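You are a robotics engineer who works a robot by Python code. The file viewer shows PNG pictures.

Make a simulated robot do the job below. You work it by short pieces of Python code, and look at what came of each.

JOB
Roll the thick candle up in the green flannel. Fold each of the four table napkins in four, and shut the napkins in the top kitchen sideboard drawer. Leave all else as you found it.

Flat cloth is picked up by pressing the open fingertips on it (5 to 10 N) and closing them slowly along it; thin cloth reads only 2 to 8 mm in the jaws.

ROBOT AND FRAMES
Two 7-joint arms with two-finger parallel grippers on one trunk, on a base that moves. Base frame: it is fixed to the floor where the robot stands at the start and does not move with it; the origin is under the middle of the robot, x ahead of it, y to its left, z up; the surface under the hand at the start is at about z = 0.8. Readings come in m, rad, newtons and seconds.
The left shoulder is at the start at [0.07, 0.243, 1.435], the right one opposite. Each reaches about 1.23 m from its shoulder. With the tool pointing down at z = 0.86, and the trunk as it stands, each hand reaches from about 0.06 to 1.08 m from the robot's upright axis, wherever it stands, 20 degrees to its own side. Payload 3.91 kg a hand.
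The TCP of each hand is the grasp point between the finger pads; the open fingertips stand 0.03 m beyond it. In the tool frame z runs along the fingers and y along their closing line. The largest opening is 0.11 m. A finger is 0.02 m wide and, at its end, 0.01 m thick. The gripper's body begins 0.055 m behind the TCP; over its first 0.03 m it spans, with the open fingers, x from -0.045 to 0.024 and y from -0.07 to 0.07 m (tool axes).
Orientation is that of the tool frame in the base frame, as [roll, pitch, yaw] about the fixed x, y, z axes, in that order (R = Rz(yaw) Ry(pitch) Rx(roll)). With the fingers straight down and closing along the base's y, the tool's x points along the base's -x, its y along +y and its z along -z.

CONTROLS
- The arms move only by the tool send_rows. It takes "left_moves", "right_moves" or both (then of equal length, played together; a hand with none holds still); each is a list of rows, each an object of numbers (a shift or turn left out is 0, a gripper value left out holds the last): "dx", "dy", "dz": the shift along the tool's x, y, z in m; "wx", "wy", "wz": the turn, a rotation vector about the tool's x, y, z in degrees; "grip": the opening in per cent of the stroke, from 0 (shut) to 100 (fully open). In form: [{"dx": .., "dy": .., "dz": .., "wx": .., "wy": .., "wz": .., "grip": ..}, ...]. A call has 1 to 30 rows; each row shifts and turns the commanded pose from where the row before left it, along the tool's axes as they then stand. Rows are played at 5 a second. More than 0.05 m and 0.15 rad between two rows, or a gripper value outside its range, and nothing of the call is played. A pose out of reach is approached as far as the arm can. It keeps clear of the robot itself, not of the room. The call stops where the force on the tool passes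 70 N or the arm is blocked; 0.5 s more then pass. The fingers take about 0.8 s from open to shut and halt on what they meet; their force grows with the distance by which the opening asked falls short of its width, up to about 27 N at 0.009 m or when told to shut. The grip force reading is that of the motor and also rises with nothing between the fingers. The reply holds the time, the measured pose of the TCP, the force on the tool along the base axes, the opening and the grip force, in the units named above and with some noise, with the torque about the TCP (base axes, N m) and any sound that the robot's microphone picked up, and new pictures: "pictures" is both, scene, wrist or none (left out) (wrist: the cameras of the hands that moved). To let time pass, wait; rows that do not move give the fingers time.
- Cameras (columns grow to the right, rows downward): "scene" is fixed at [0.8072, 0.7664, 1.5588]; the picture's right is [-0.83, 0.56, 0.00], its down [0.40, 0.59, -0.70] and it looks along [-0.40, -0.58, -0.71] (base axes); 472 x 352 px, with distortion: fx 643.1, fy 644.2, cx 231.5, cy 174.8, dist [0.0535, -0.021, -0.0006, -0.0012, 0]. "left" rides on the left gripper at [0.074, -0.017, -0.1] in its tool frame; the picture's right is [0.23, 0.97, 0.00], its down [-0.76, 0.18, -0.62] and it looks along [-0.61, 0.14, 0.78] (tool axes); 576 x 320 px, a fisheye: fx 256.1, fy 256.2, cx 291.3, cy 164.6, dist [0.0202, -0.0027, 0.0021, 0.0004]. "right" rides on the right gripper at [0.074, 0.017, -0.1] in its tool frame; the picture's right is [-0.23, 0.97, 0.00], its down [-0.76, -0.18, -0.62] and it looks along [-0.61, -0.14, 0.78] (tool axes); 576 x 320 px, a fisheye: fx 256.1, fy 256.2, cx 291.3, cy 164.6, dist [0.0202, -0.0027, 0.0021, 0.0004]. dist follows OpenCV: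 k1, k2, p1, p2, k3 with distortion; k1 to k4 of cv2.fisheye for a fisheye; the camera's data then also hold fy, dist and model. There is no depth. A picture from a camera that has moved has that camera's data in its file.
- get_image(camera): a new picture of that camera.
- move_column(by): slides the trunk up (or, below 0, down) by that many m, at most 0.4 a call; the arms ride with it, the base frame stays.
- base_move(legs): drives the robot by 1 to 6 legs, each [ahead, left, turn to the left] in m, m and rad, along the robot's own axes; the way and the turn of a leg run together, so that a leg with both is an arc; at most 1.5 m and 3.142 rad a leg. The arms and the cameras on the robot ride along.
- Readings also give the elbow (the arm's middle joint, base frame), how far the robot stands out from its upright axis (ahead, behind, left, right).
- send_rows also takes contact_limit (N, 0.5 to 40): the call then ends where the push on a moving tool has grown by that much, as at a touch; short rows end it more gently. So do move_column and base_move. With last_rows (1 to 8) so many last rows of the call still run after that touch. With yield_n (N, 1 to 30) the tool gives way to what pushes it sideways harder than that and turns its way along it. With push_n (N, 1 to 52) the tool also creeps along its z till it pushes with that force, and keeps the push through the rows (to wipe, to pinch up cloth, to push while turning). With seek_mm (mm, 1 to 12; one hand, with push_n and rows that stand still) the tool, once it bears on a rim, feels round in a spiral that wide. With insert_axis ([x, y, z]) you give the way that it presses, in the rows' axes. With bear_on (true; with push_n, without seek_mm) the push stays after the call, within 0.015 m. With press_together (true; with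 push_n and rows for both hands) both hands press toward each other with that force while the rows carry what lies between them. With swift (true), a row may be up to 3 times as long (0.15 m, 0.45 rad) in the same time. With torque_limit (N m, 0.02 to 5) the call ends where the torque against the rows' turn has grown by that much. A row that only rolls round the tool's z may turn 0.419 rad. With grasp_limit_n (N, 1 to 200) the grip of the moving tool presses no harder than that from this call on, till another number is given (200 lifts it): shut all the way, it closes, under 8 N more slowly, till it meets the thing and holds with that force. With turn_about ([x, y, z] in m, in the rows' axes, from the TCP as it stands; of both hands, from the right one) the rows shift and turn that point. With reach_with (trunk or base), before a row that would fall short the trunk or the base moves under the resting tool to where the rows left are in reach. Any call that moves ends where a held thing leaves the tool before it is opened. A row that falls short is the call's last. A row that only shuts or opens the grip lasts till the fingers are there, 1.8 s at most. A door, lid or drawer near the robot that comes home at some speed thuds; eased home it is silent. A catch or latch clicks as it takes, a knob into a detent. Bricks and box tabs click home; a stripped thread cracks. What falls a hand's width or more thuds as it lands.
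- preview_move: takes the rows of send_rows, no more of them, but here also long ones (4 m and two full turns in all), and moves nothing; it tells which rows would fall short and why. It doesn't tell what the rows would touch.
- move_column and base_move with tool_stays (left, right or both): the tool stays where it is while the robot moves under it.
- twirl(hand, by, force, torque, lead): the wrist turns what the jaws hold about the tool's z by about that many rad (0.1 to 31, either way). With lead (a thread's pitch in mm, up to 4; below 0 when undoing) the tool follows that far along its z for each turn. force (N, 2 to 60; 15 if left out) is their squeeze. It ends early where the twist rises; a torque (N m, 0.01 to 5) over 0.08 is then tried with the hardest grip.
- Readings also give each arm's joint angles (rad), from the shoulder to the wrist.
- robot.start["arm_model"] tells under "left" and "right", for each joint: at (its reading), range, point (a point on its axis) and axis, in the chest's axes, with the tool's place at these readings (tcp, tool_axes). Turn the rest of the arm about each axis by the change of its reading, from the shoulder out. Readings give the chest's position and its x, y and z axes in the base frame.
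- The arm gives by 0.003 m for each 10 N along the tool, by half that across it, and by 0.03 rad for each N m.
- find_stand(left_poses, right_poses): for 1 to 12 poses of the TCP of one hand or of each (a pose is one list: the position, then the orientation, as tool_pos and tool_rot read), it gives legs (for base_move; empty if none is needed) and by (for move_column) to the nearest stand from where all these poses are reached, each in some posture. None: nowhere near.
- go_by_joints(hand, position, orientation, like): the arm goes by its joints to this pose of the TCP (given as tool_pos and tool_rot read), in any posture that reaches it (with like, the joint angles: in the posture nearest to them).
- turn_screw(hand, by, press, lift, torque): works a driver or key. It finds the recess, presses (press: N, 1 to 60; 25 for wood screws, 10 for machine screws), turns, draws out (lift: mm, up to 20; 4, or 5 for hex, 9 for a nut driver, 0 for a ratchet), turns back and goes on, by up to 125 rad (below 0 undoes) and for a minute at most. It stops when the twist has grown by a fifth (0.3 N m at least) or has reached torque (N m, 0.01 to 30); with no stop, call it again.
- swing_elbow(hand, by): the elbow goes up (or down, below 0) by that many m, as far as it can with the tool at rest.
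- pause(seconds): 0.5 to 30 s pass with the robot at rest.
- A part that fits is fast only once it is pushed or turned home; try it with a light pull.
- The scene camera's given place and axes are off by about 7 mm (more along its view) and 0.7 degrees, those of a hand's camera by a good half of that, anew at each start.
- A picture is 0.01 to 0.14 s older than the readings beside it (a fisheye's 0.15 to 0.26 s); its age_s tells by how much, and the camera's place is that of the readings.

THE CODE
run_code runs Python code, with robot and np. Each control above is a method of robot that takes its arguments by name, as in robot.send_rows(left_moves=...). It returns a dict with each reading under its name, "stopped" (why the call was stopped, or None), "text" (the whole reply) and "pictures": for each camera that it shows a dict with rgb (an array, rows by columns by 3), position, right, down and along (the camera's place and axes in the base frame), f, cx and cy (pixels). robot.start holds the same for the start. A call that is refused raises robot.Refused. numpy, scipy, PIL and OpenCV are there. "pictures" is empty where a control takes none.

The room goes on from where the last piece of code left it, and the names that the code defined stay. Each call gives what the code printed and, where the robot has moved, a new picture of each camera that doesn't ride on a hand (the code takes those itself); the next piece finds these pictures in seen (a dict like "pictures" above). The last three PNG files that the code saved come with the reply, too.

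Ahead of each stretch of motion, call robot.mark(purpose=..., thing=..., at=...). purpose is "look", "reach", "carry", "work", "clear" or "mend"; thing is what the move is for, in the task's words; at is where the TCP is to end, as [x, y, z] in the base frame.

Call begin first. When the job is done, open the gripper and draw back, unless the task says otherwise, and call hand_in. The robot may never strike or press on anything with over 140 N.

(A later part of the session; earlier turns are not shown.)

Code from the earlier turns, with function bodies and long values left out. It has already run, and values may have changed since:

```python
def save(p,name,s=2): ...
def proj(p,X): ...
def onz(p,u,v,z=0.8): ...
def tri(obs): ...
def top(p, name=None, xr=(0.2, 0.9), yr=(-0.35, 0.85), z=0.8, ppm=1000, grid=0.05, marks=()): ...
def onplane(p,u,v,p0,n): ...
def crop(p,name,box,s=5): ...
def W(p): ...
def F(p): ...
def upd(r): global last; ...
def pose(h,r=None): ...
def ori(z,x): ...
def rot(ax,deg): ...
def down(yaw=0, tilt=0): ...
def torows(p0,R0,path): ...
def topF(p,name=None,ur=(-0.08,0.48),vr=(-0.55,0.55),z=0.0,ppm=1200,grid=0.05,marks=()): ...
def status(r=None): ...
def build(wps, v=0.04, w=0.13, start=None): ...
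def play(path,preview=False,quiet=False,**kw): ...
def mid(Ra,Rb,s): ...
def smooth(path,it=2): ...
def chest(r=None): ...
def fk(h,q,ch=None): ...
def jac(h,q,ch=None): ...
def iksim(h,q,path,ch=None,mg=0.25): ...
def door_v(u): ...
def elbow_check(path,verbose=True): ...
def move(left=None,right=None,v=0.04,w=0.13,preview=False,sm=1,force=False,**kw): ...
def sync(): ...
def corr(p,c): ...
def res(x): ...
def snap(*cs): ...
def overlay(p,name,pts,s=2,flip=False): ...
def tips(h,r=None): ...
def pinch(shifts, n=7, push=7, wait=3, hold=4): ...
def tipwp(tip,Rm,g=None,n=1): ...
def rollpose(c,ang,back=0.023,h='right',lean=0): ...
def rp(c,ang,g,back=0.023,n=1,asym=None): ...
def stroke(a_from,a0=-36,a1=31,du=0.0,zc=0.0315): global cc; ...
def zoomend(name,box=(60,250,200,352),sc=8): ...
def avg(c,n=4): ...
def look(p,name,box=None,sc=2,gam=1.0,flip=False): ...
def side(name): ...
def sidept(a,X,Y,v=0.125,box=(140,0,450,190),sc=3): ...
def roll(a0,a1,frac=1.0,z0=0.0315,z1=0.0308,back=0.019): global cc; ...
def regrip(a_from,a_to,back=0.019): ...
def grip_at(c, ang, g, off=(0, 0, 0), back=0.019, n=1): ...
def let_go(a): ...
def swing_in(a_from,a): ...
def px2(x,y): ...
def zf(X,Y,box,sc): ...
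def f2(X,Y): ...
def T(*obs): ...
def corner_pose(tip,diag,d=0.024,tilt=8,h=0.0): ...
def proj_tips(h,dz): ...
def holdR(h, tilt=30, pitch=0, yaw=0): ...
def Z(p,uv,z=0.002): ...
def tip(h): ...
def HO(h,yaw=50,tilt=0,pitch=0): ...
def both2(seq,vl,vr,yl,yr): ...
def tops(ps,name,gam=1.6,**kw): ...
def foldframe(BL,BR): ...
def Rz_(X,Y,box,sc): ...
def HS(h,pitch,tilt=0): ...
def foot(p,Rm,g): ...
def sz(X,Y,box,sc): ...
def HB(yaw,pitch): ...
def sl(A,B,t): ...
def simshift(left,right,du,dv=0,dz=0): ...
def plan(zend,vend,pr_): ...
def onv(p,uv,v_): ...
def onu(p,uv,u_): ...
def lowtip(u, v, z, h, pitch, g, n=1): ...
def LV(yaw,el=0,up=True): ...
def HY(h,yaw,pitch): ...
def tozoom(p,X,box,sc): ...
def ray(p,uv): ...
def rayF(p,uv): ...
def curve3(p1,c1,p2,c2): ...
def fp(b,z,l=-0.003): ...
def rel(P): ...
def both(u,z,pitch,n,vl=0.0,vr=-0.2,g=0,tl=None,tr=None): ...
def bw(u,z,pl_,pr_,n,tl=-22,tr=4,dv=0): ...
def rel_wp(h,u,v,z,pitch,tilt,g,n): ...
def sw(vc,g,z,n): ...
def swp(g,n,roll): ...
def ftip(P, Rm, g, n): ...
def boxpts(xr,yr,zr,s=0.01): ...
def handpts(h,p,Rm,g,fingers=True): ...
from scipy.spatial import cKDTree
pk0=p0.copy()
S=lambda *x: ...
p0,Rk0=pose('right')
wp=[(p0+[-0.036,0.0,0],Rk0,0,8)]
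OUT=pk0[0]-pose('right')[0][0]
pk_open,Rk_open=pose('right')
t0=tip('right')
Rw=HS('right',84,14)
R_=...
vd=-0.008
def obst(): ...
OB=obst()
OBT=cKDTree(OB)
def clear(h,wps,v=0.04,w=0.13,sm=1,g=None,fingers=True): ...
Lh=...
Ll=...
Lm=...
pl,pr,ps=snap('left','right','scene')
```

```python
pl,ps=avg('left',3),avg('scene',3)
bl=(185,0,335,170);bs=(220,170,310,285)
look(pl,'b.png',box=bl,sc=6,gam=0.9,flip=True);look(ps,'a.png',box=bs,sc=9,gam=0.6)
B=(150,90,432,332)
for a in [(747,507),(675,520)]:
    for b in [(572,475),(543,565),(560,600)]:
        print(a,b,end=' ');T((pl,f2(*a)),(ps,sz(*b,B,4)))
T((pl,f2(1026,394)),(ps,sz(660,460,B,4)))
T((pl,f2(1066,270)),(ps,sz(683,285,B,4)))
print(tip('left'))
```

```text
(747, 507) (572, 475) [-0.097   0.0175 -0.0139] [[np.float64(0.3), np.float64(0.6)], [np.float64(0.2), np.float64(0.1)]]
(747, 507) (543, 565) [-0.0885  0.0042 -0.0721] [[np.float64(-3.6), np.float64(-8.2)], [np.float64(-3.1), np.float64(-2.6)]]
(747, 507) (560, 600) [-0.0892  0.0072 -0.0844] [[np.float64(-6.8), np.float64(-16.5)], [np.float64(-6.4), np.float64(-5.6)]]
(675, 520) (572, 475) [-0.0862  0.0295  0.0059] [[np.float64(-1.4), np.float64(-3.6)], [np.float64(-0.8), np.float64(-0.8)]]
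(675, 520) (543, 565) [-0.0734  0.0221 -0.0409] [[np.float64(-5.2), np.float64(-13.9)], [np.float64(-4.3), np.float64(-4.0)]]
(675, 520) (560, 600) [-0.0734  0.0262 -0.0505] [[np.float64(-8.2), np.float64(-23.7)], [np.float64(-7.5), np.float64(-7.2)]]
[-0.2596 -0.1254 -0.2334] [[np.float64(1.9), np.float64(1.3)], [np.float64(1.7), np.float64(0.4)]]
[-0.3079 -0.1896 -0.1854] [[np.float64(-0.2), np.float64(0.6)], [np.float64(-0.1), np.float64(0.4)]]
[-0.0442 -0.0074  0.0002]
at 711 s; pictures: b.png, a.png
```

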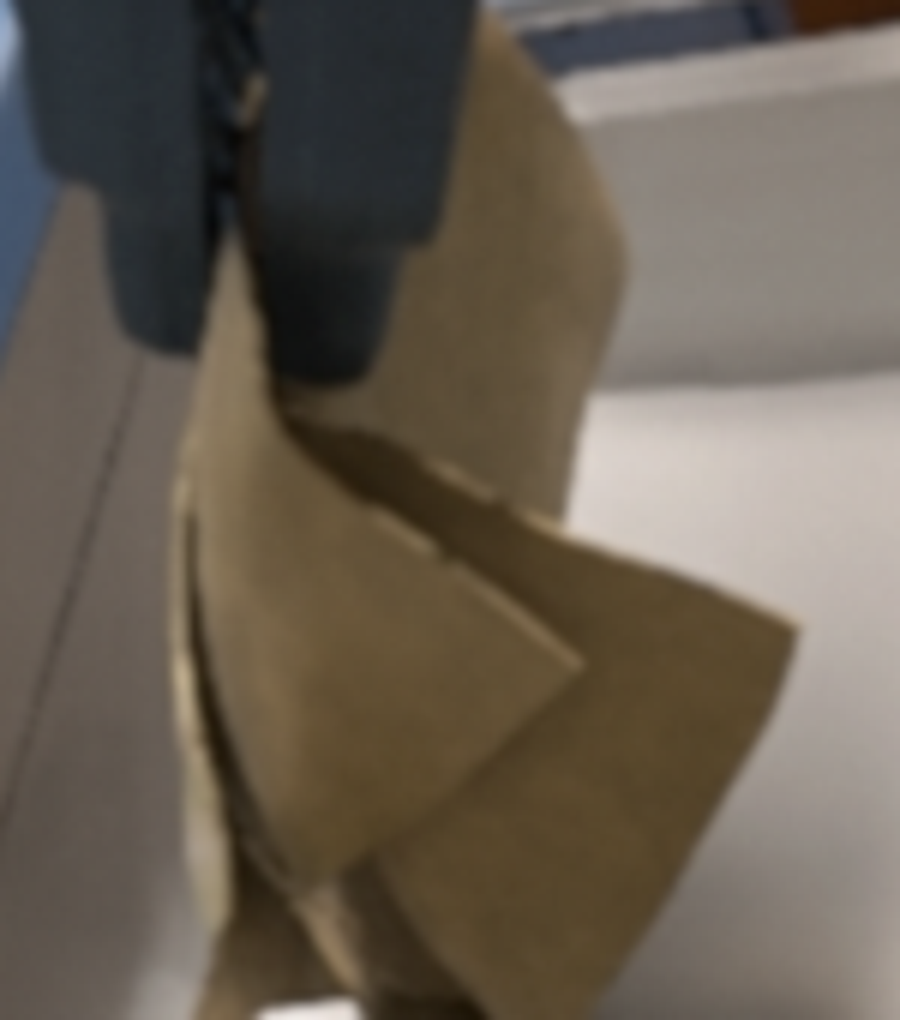

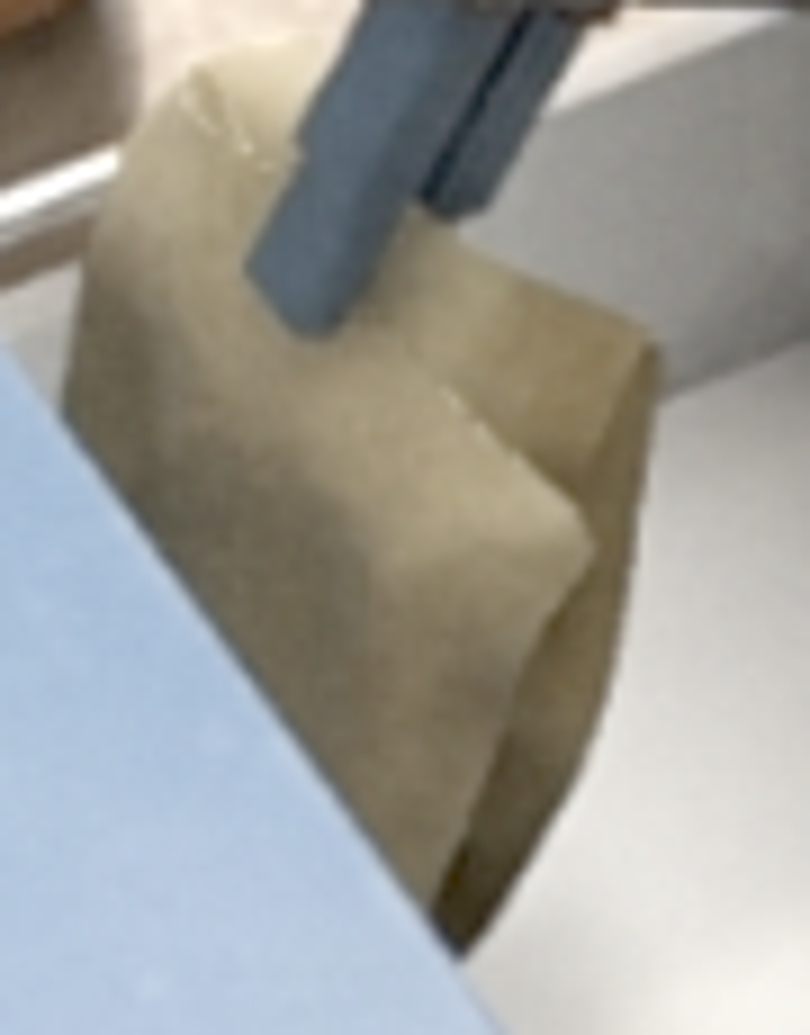

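```python
status()
print([(np.round(F(w[0]),4), w[2], w[3]) for w in Ll])
```

```text
t 711.0 stopped None
left p [-0.0582 -0.0075  0.0267] z [ 0.47  0.   -0.88] x [-0.  1.  0.] gap 0.0033 gf 8.8 F [-0.   0.2 -0.2] elb [-0.17  0.48  0.3 ] q [ 0.88  0.4  -1.71  1.88  0.33 -1.44  0.09]
right p [-0.0864 -0.194   0.0425] z [ 0.94  0.26 -0.24] x [ 0.25 -0.97 -0.06] gap 0.0515 gf 0.1 F [-1.   1.  -0.6] elb [-0.6  -0.58  0.26] q [-0.17  0.86 -0.72  2.01 -1.1  -0.55  0.23]
[(array([-0.4732, -0.2802, -0.8417]), None, 3), (array([-0.4506, -0.278 , -0.8868]), None, 3), (array([-0.4564, -0.2786, -0.9277]), None, 3), (array([-0.4777, -0.2806, -0.9614]), None, 2), (array([-0.5009, -0.2829, -0.9791]), None, 2), (array([-0.5125, -0.284 , -0.9828]), None, 1)]
at 711 s; pictures: none, as the robot has not moved
```

```python
print([(np.round(w[0]+0.03*w[1][:,2],4), w[2], w[3]) for w in Ll])
pl=avg('left',3);ps=avg('scene',3);pr=avg('right',3)
look(pl,'a.png',sc=2,gam=0.8);look(ps,'b.png',sc=2);look(pr,'c.png',sc=2,gam=0.8)
print(pl['position'],F(pl['position']))
```

```text
[(array([-0.03 , -0.008, -0.065]), None, 3), (array([-0.005, -0.008, -0.108]), None, 3), (array([-0.012, -0.008, -0.15 ]), None, 3), (array([-0.035, -0.008, -0.185]), None, 2), (array([-0.06 , -0.008, -0.204]), None, 2), (array([-0.072, -0.008, -0.208]), None, 1)]
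[0.3325 0.2984 0.9122] [-0.1229  0.0614  0.1122]
at 711 s; pictures: a.png, b.png, c.png
```

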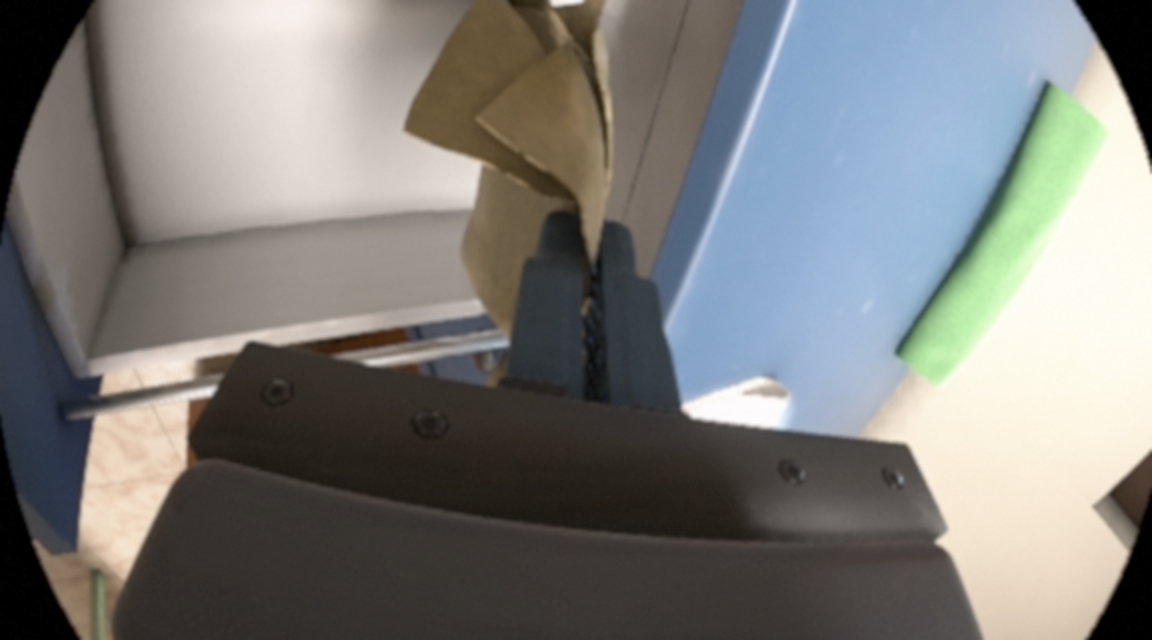

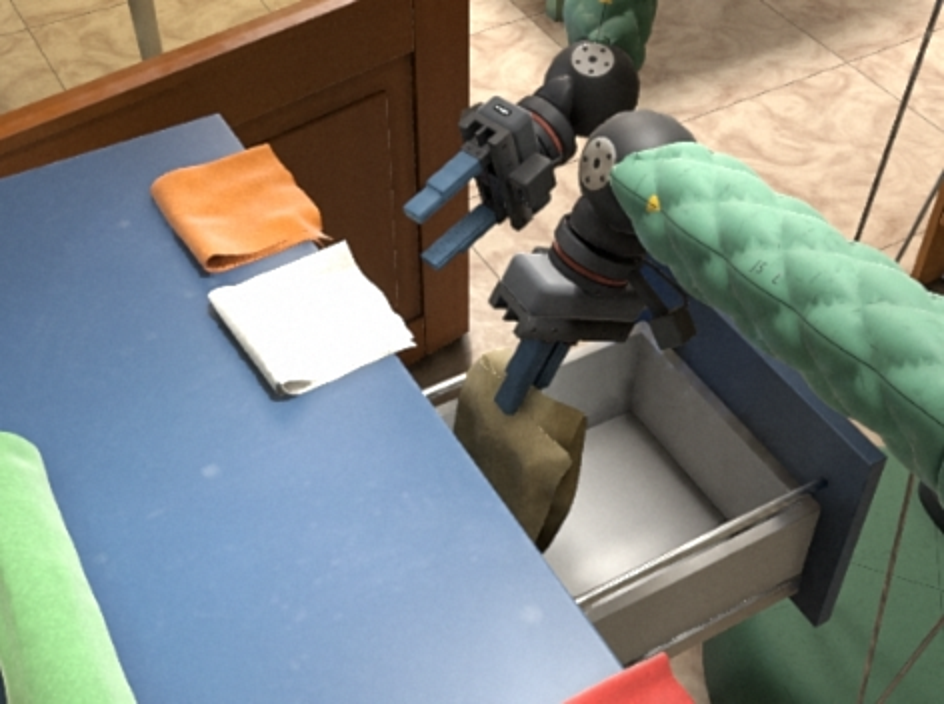

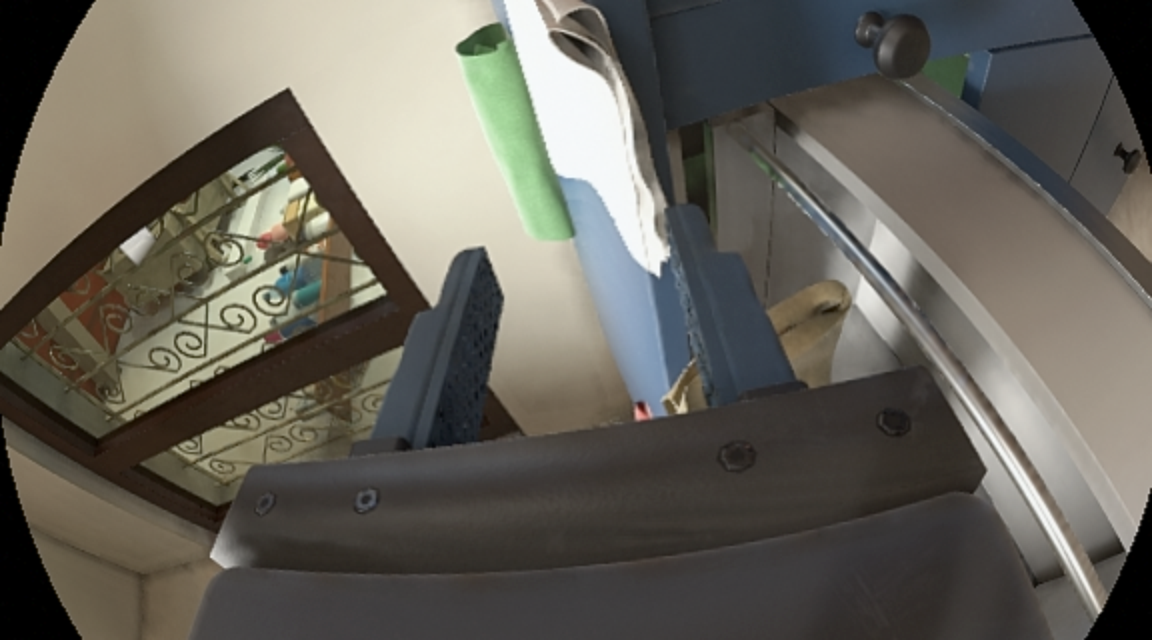

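```python
L1=[tipwp((-0.03,0.002,-0.065),HS('left',39),None,3),tipwp((-0.005,0.006,-0.108),HS('left',45),None,3),tipwp((-0.014,0.006,-0.152),HS('left',42),None,3)]
clear('left',L1,fingers=True)
move(left=L1,preview=True)
```

```text
left clear [0.035, 0.035, 0.039, 0.042, 0.029, 0.021, 0.021, 0.018, 0.018] worst at [-0.128  0.118 -0.078]
   left elbow clearance 0.37 at [-0.18  0.48  0.3 ] end [-0.21  0.44  0.25] minz 0.25 q_end [ 0.75  0.34 -1.82  1.54 -0.07 -1.21  0.26] least margin j6 0.62
9 rows: every row is in reach
at 711 s; pictures: scene
```

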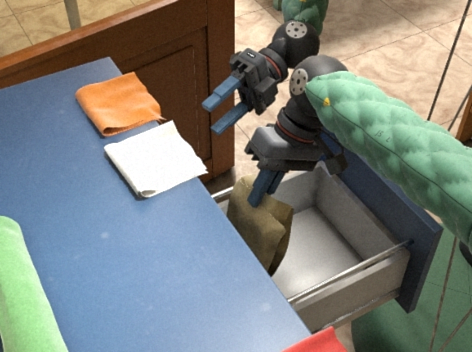

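```python
robot.mark(purpose='carry',thing='beige napkin into the top drawer',at=list(W((-0.088,-0.02,-0.183))))
move(left=L1)
pl=avg('left',3);ps=avg('scene',3)
look(pl,'a.png',sc=2,gam=0.8);look(ps,'b.png',box=(190,100,450,340),sc=4,gam=0.8)
```

```text
["left joints allow a turn about the tool's z of: [3.84, -3.84]", 'stops so far: 1']
t 713.5 stopped None
left p [-0.0342  0.0056 -0.1302] z [ 0.67  0.   -0.74] x [-0.  1.  0.] gap 0.0033 gf 8.8 F [ 0.4  0.4 -0.1] elb [-0.21  0.45  0.24] q [ 0.75  0.34 -1.82  1.56 -0.08 -1.23  0.26]
right p [-0.0865 -0.1944  0.0422] z [ 0.94  0.26 -0.24] x [ 0.25 -0.97 -0.06] gap 0.0515 gf 0.0 F [-1.2  0.8 -0.7] elb [-0.6  -0.58  0.26] q [-0.17  0.86 -0.72  2.01 -1.1  -0.55  0.23]
at 714 s; pictures: scene, a.png, b.png
```

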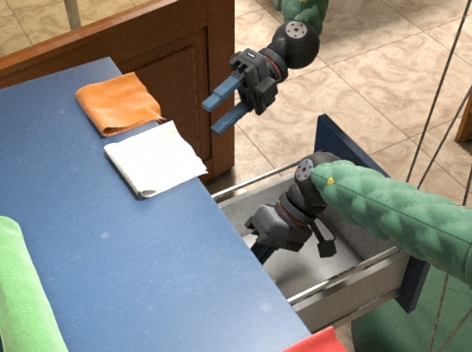

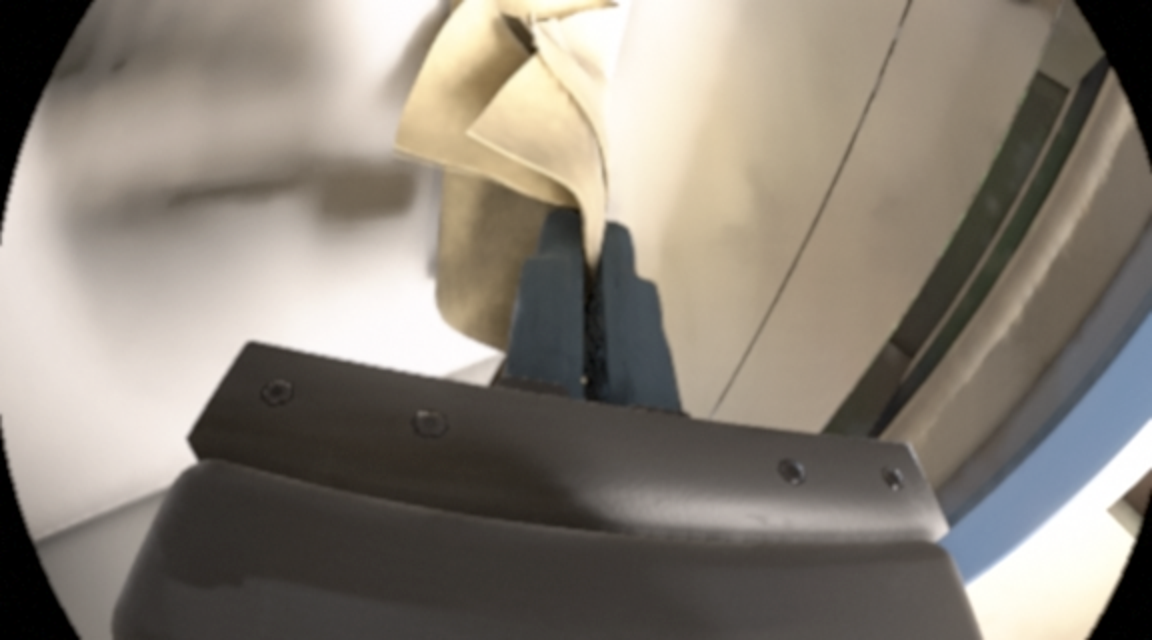

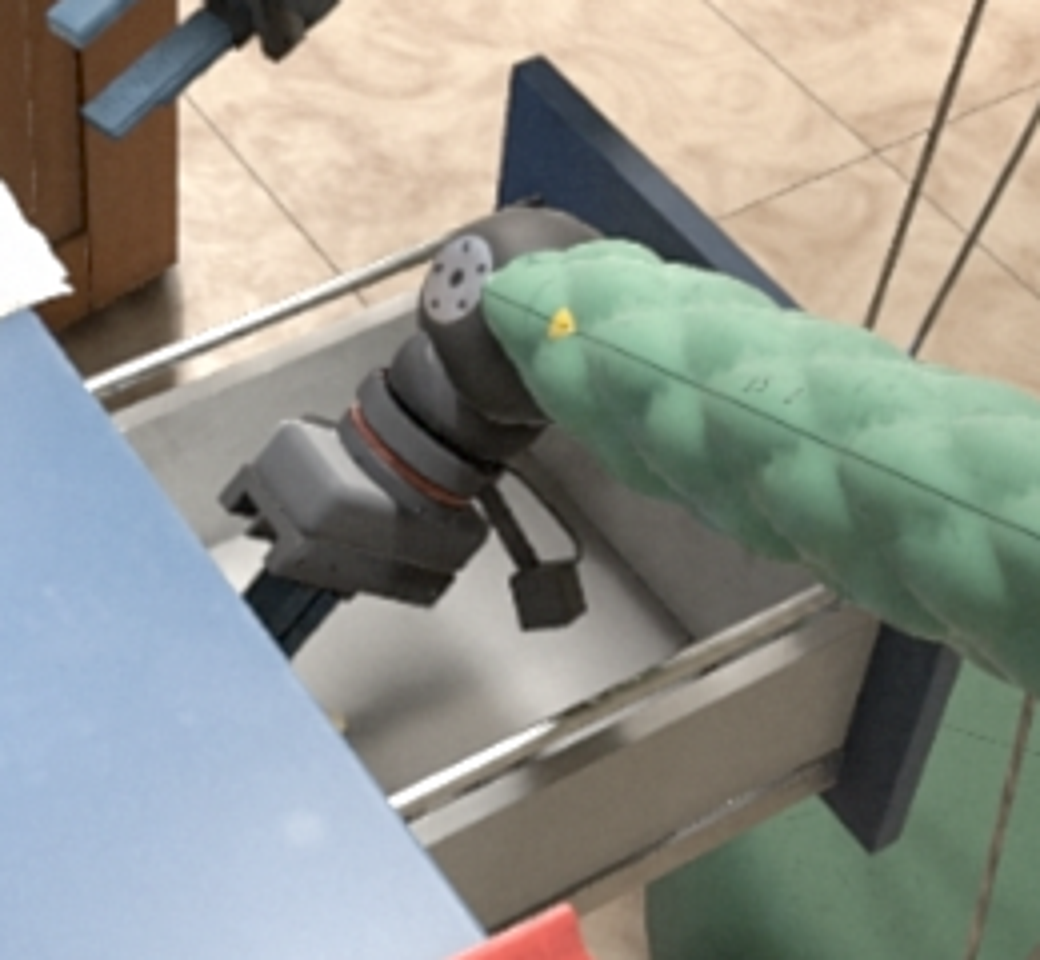

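```python
def u2(X,Y): return ((X+.5)/2-.5,(Y+.5)/2-.5)
for n_,xy in dict(spineR=(440,315),mid=(443,170),backfloor=(600,150),backfloor2=(615,20),flapshadow=(415,170),sidefloor=(100,510)).items():
    print(n_,Z(pl,u2(*xy),-0.228).round(3))
for v_ in (0.01,0.02,0.03,0.04): print(v_,onv(pl,u2(395,148),v_).round(3),onv(pl,u2(468,133),v_).round(3))
look(pl,'a.png',box=(160,0,400,220),sc=5,gam=1.5)
pl_land1=pl
```

```text
spineR [-0.015 -0.079 -0.228]
mid [-0.02  -0.005 -0.228]
backfloor [ 0.068 -0.003 -0.228]
backfloor2 [ 0.055  0.062 -0.228]
flapshadow [-0.032 -0.003 -0.228]
sidefloor [-0.199 -0.121 -0.228]
0.01 [-0.044  0.01  -0.221] [-0.01   0.01  -0.228]
0.02 [-0.056  0.02  -0.197] [-0.027  0.02  -0.203]
0.03 [-0.067  0.03  -0.173] [-0.043  0.03  -0.178]
0.04 [-0.078  0.04  -0.149] [-0.06   0.04  -0.152]
at 714 s; pictures: a.png
```

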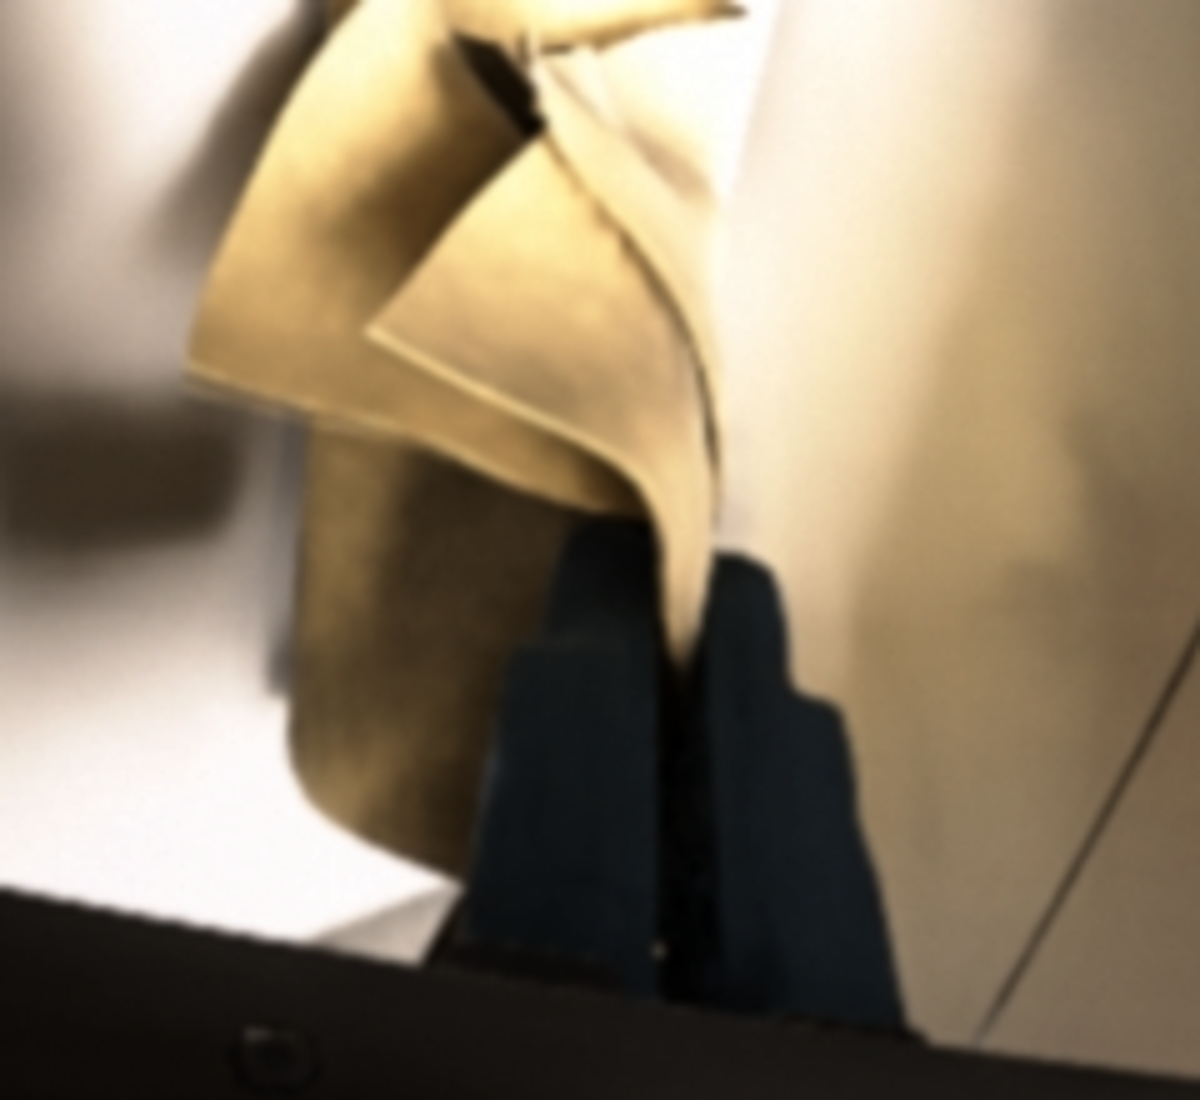

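```python
L2=[tipwp((-0.04,0.008,-0.162),HS('left',42),None,2),tipwp((-0.064,0.009,-0.168),HS('left',40),None,2)]
clear('left',L2,fingers=True)
move(left=L2,preview=True)
```

```text
left clear [0.017, 0.016, 0.016, 0.012] worst at [-0.268  0.01  -0.022]
   left elbow clearance 0.40 at [-0.23  0.45  0.24] end [-0.23  0.45  0.24] minz 0.24 q_end [ 0.71  0.35 -1.83  1.58 -0.09 -1.24  0.28] least margin j3 0.73
4 rows: every row is in reach
at 714 s; pictures: scene
```

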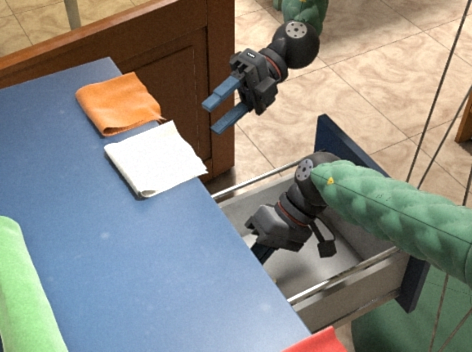

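```python
L2=[tipwp((-0.04,0.008,-0.162),HS('left',41),None,2),tipwp((-0.064,0.009,-0.168),HS('left',39),None,2)]
move(left=L2,contact_limit=8)
pl=avg('left',3);ps=avg('scene',3)
look(pl,'a.png',sc=2,gam=1.2);look(ps,'b.png',box=(190,100,450,340),sc=4,gam=0.8);look(pl,'c.png',box=(160,0,400,220),sc=5,gam=1.5)
pl_land2=pl;ps_land2=ps
```

```text
["left joints allow a turn about the tool's z of: [3.84, -3.84]", 'stops so far: 1']
t 716.6 stopped None
left p [-0.0829  0.0093 -0.1443] z [ 0.63 -0.01 -0.78] x [ 0.    1.   -0.01] gap 0.0033 gf 9.3 F [ 0.3  0.1 -0.1] elb [-0.23  0.46  0.23] q [ 0.71  0.35 -1.83  1.6  -0.08 -1.24  0.27]
right p [-0.0866 -0.1943  0.0422] z [ 0.94  0.26 -0.24] x [ 0.25 -0.97 -0.06] gap 0.0515 gf 0.1 F [-1.1  0.9 -0.8] elb [-0.6  -0.58  0.26] q [-0.17  0.86 -0.72  2.01 -1.1  -0.55  0.23]
at 717 s; pictures: scene, a.png, b.png, c.png
```

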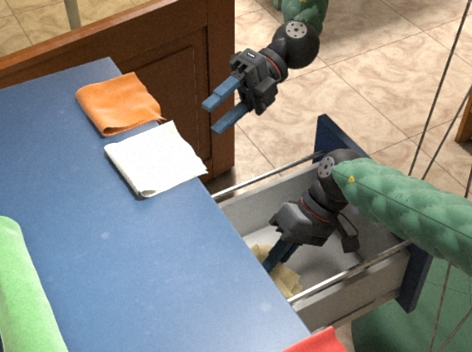

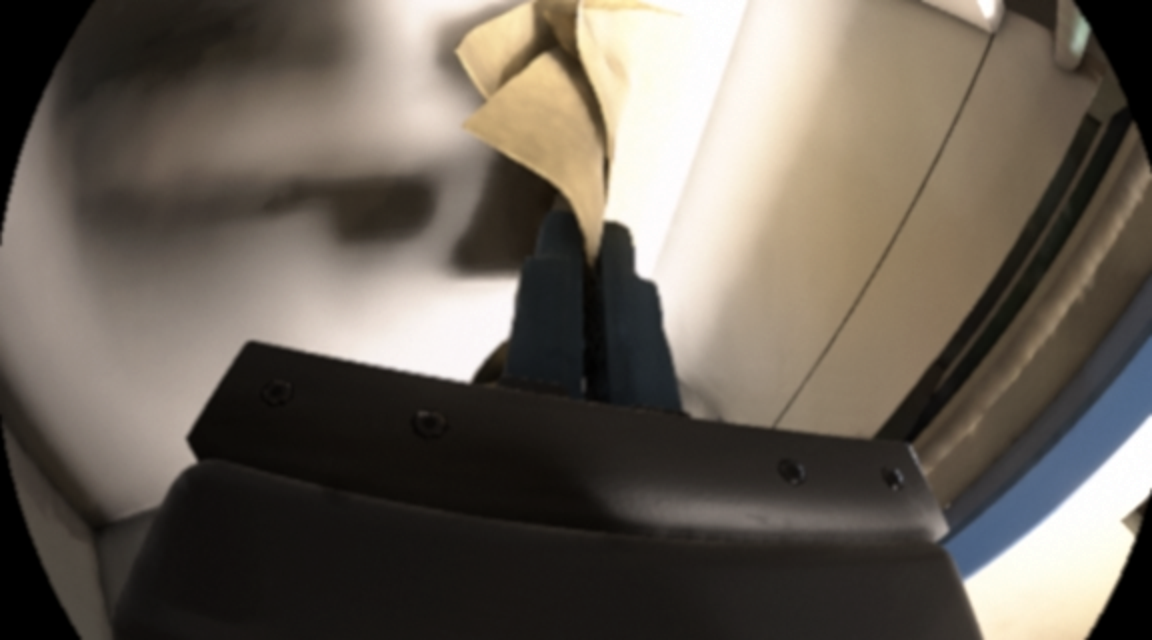

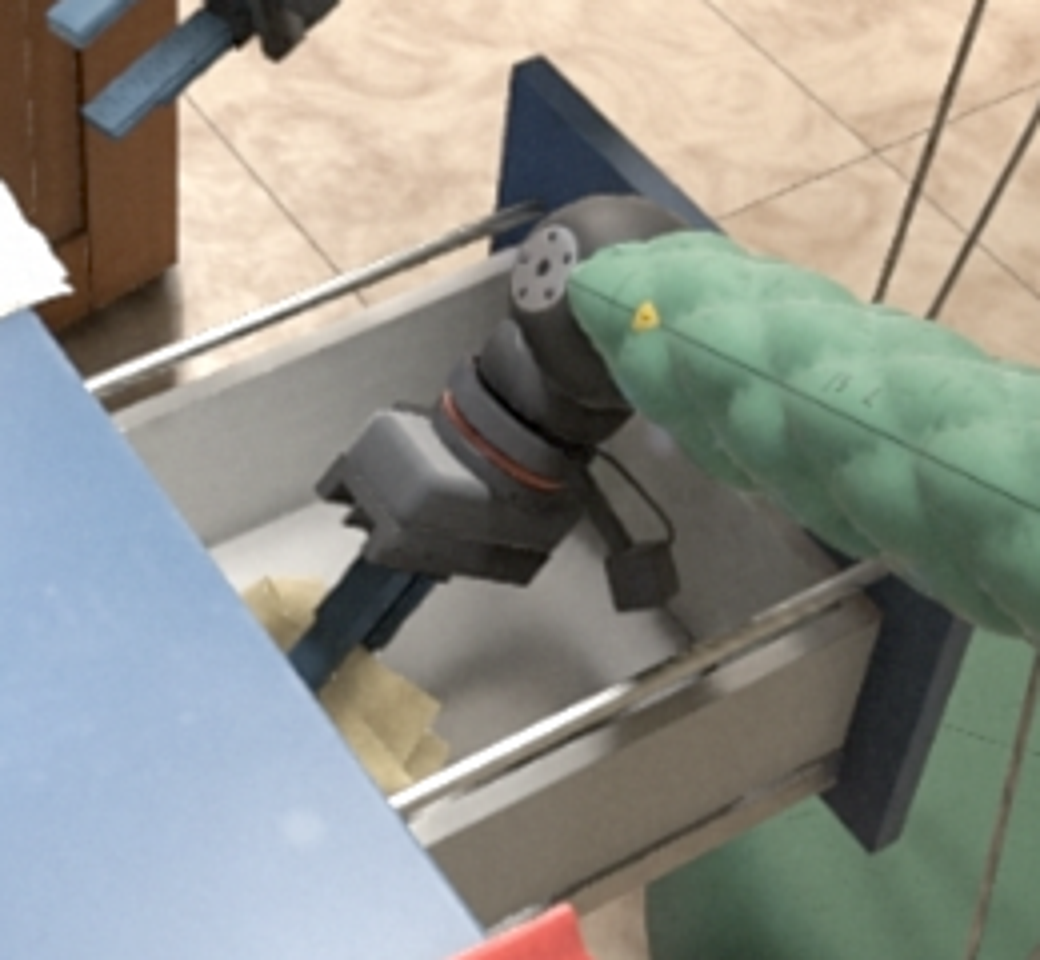

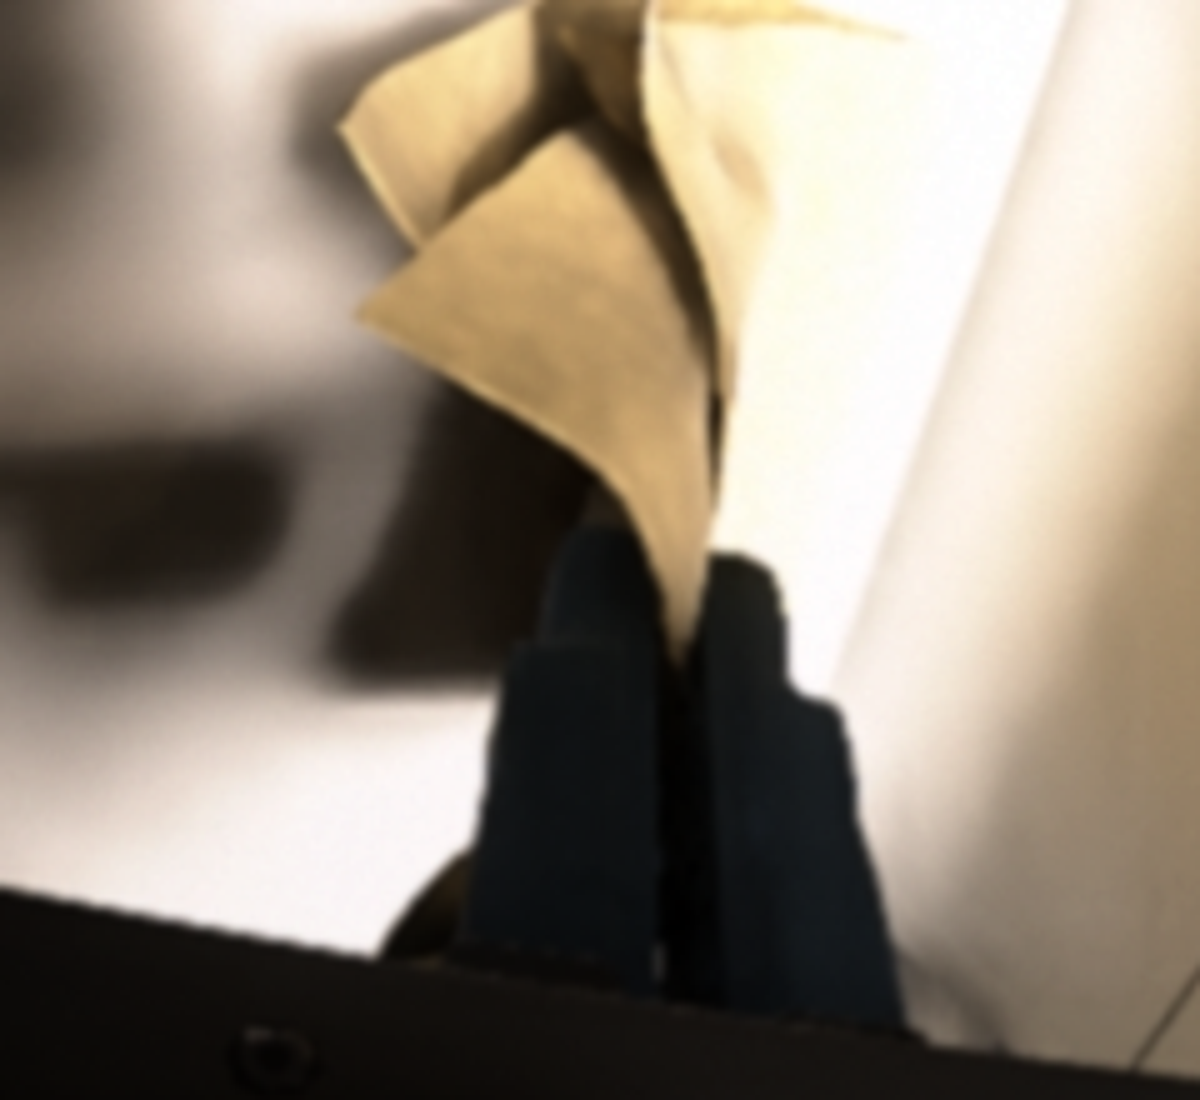

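```python
bl=(160,0,400,220);bs=(190,100,450,340)
T((pl,sz(340,128,bl,5)),(ps,sz(450,750,bs,4)))
T((pl,sz(357,318,bl,5)),(ps,sz(442,705,bs,4)))
print(Z(pl,sz(905,38,bl,5),-0.225))
print(Z(pl,u2(745,10),-0.23),Z(pl,u2(660,275),-0.23),Z(pl,u2(100,525),-0.23))
```

```text
[-0.1037  0.0561 -0.1876] [[np.float64(0.3), np.float64(1.0)], [np.float64(0.2), np.float64(0.2)]]
[-0.1072  0.042  -0.1732] [[np.float64(-0.0), np.float64(-0.1)], [np.float64(-0.0), np.float64(-0.0)]]
[ 0.0161  0.0748 -0.225 ]
[ 0.0677  0.0869 -0.23  ] [ 0.0763 -0.0798 -0.23  ] [-0.257 -0.126 -0.23 ]
at 717 s; pictures: none, as the robot has not moved
```

```python
L3=[tipwp((-0.070,0.004,-0.19),HS('left',35),None,2),tipwp((-0.076,-0.001,-0.209),HS('left',32),None,2)]
clear('left',L3)
move(left=L3,contact_limit=8)
pl=avg('left',3);ps=avg('scene',3)
look(pl,'a.png',sc=2,gam=1.2);look(ps,'b.png',box=(190,100,450,340),sc=4,gam=0.8);look(pl,'c.png',box=(160,0,400,220),sc=5,gam=1.5)
```

```text
left clear [0.013, 0.014, 0.017, 0.019] worst at [-0.172  0.112 -0.112]
   ["left joints allow a turn about the tool's z of: [3.84, -3.84]", 'stops so far: 1']
t 719.0 stopped None
left p [-0.0917 -0.0011 -0.1836] z [ 0.53  0.01 -0.85] x [-0.    1.    0.01] gap 0.0033 gf 8.5 F [0.5 0.3 0.6] elb [-0.23  0.44  0.22] q [ 0.69  0.31 -1.83  1.51  0.05 -1.18  0.22]
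right p [-0.0865 -0.1944  0.0422] z [ 0.94  0.26 -0.24] x [ 0.25 -0.97 -0.06] gap 0.0515 gf 0.1 F [-1.1  0.9 -0.7] elb [-0.6  -0.58  0.26] q [-0.17  0.86 -0.72  2.01 -1.1  -0.55  0.23]
at 719 s; pictures: scene, a.png, b.png, c.png
```

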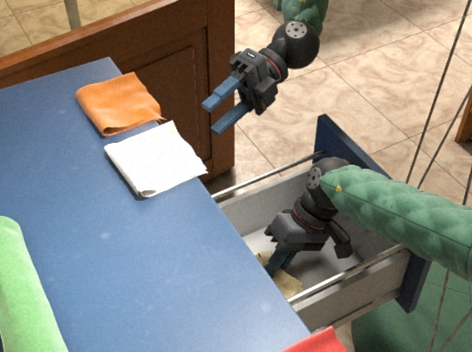

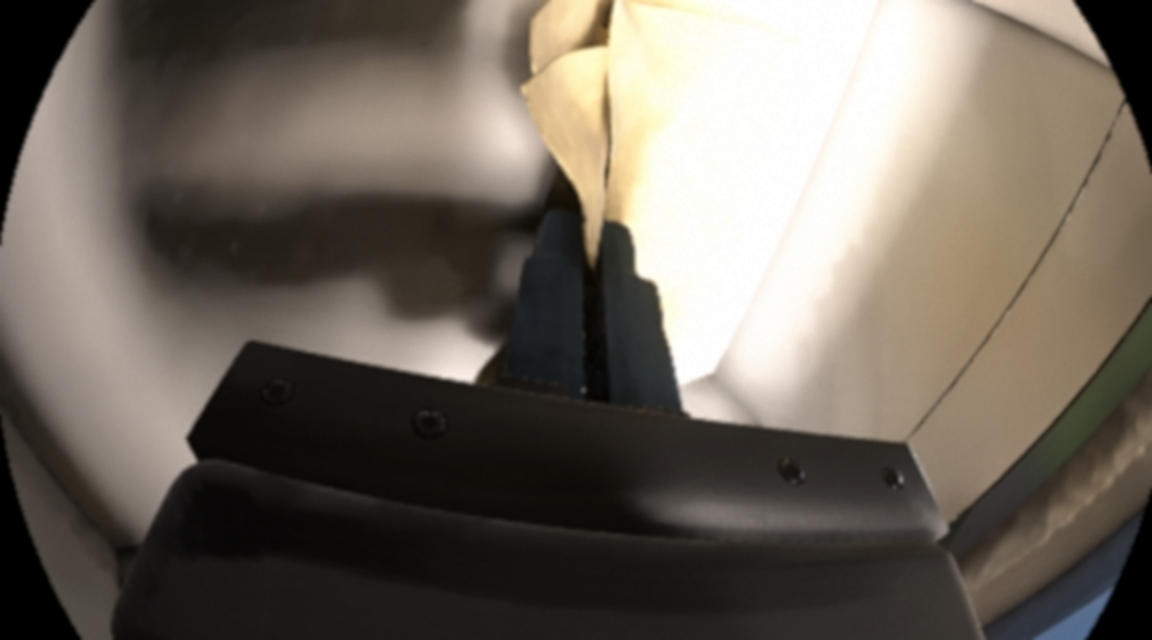

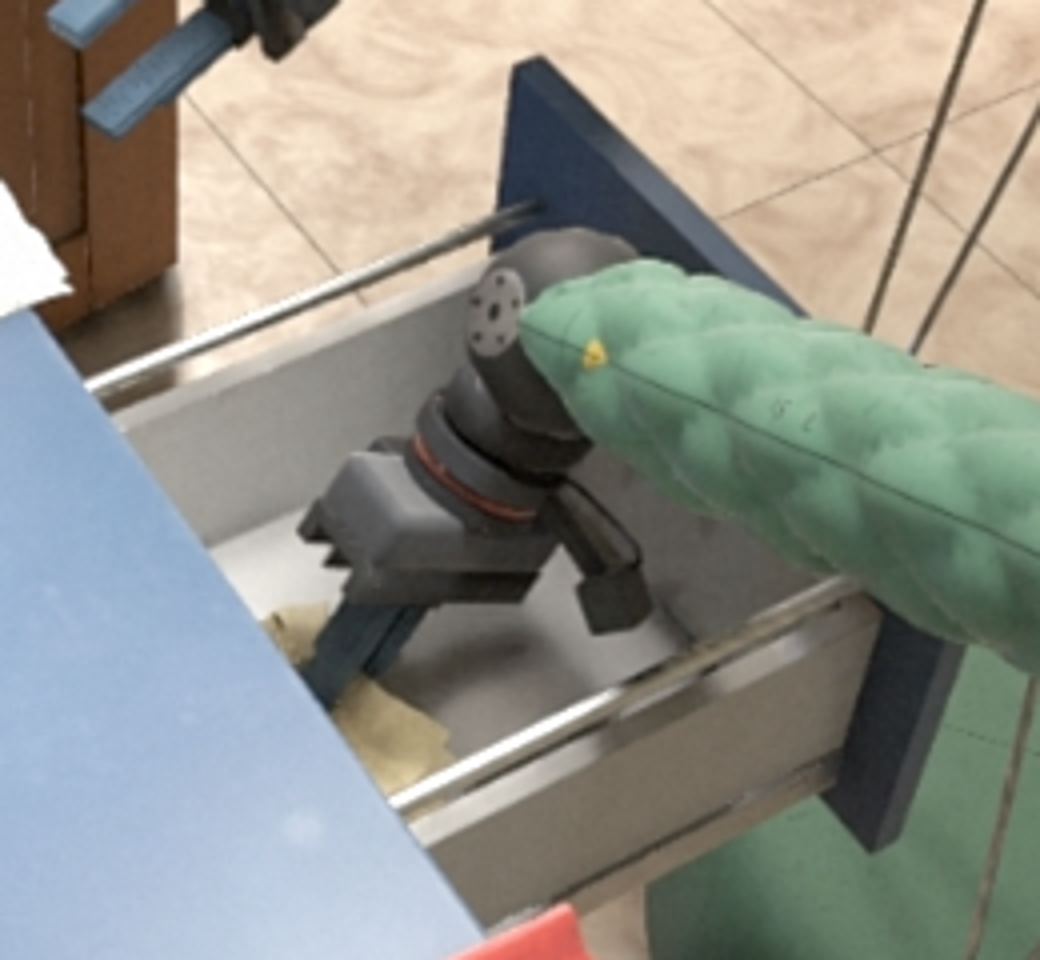

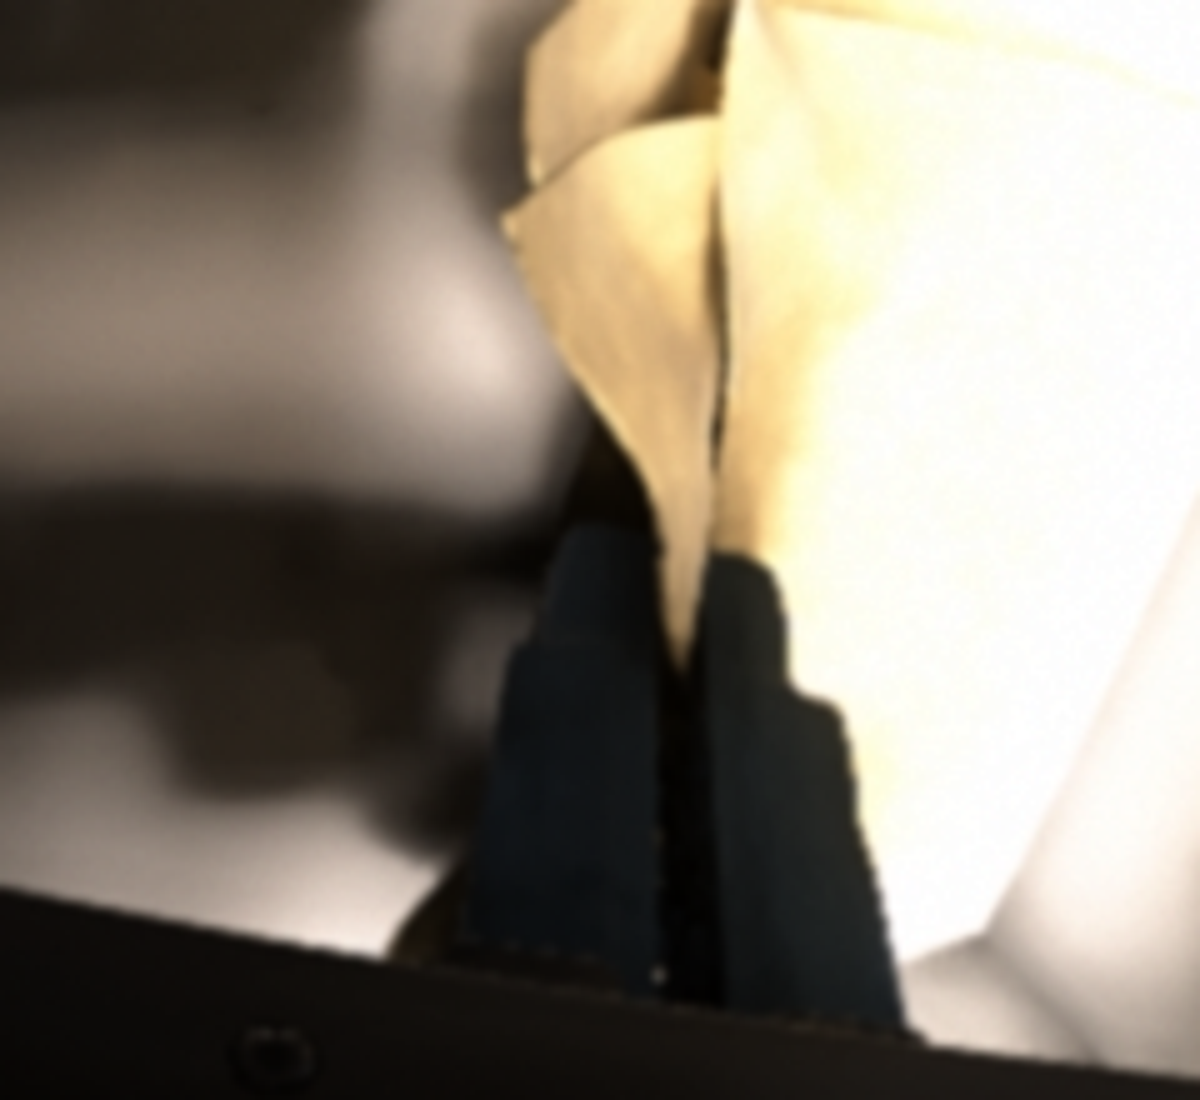

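```python
L4=[tipwp((-0.077,-0.001,-0.208),HS('left',32),0.02,2),tipwp((-0.098,-0.002,-0.196),HS('left',26),0.022,2),tipwp((-0.122,-0.003,-0.172),HS('left',21),0.026,2),tipwp((-0.115,-0.003,-0.10),HS('left',29),0.035,2)]
clear('left',L4)
robot.mark(purpose='clear',thing='beige napkin',at=list(W(L4[-1][0])))
move(left=L4)
pl=avg('left',3);ps=avg('scene',3)
look(pl,'a.png',sc=2,gam=1.6);look(ps,'b.png',box=(190,100,450,340),sc=4,gam=0.8);tops([pl],'c.png',gam=2.5,ur=(-0.27,0.09),vr=(-0.14,0.14),z=-0.226,ppm=2400)
```

```text
left clear [0.019, 0.019, 0.02, 0.022, 0.026, 0.028, 0.023, 0.026] worst at [-0.156  0.112 -0.112]
   ["left joints allow a turn about the tool's z of: [3.84, -4.014]", 'stops so far: 1']
t 721.7 stopped None
left p [-0.1302 -0.003  -0.0739] z [ 0.48 -0.   -0.88] x [ 0.  1. -0.] gap 0.0354 gf 0.0 F [0.1 0.2 0.3] elb [-0.22  0.47  0.25] q [ 0.76  0.39 -1.81  1.8   0.16 -1.37  0.19]
right p [-0.0865 -0.1943  0.0422] z [ 0.94  0.26 -0.24] x [ 0.25 -0.97 -0.06] gap 0.0515 gf 0.0 F [-1.2  0.9 -0.6] elb [-0.6  -0.58  0.26] q [-0.17  0.86 -0.72  2.01 -1.1  -0.55  0.23]
at 722 s; pictures: scene, a.png, b.png, c.png
```

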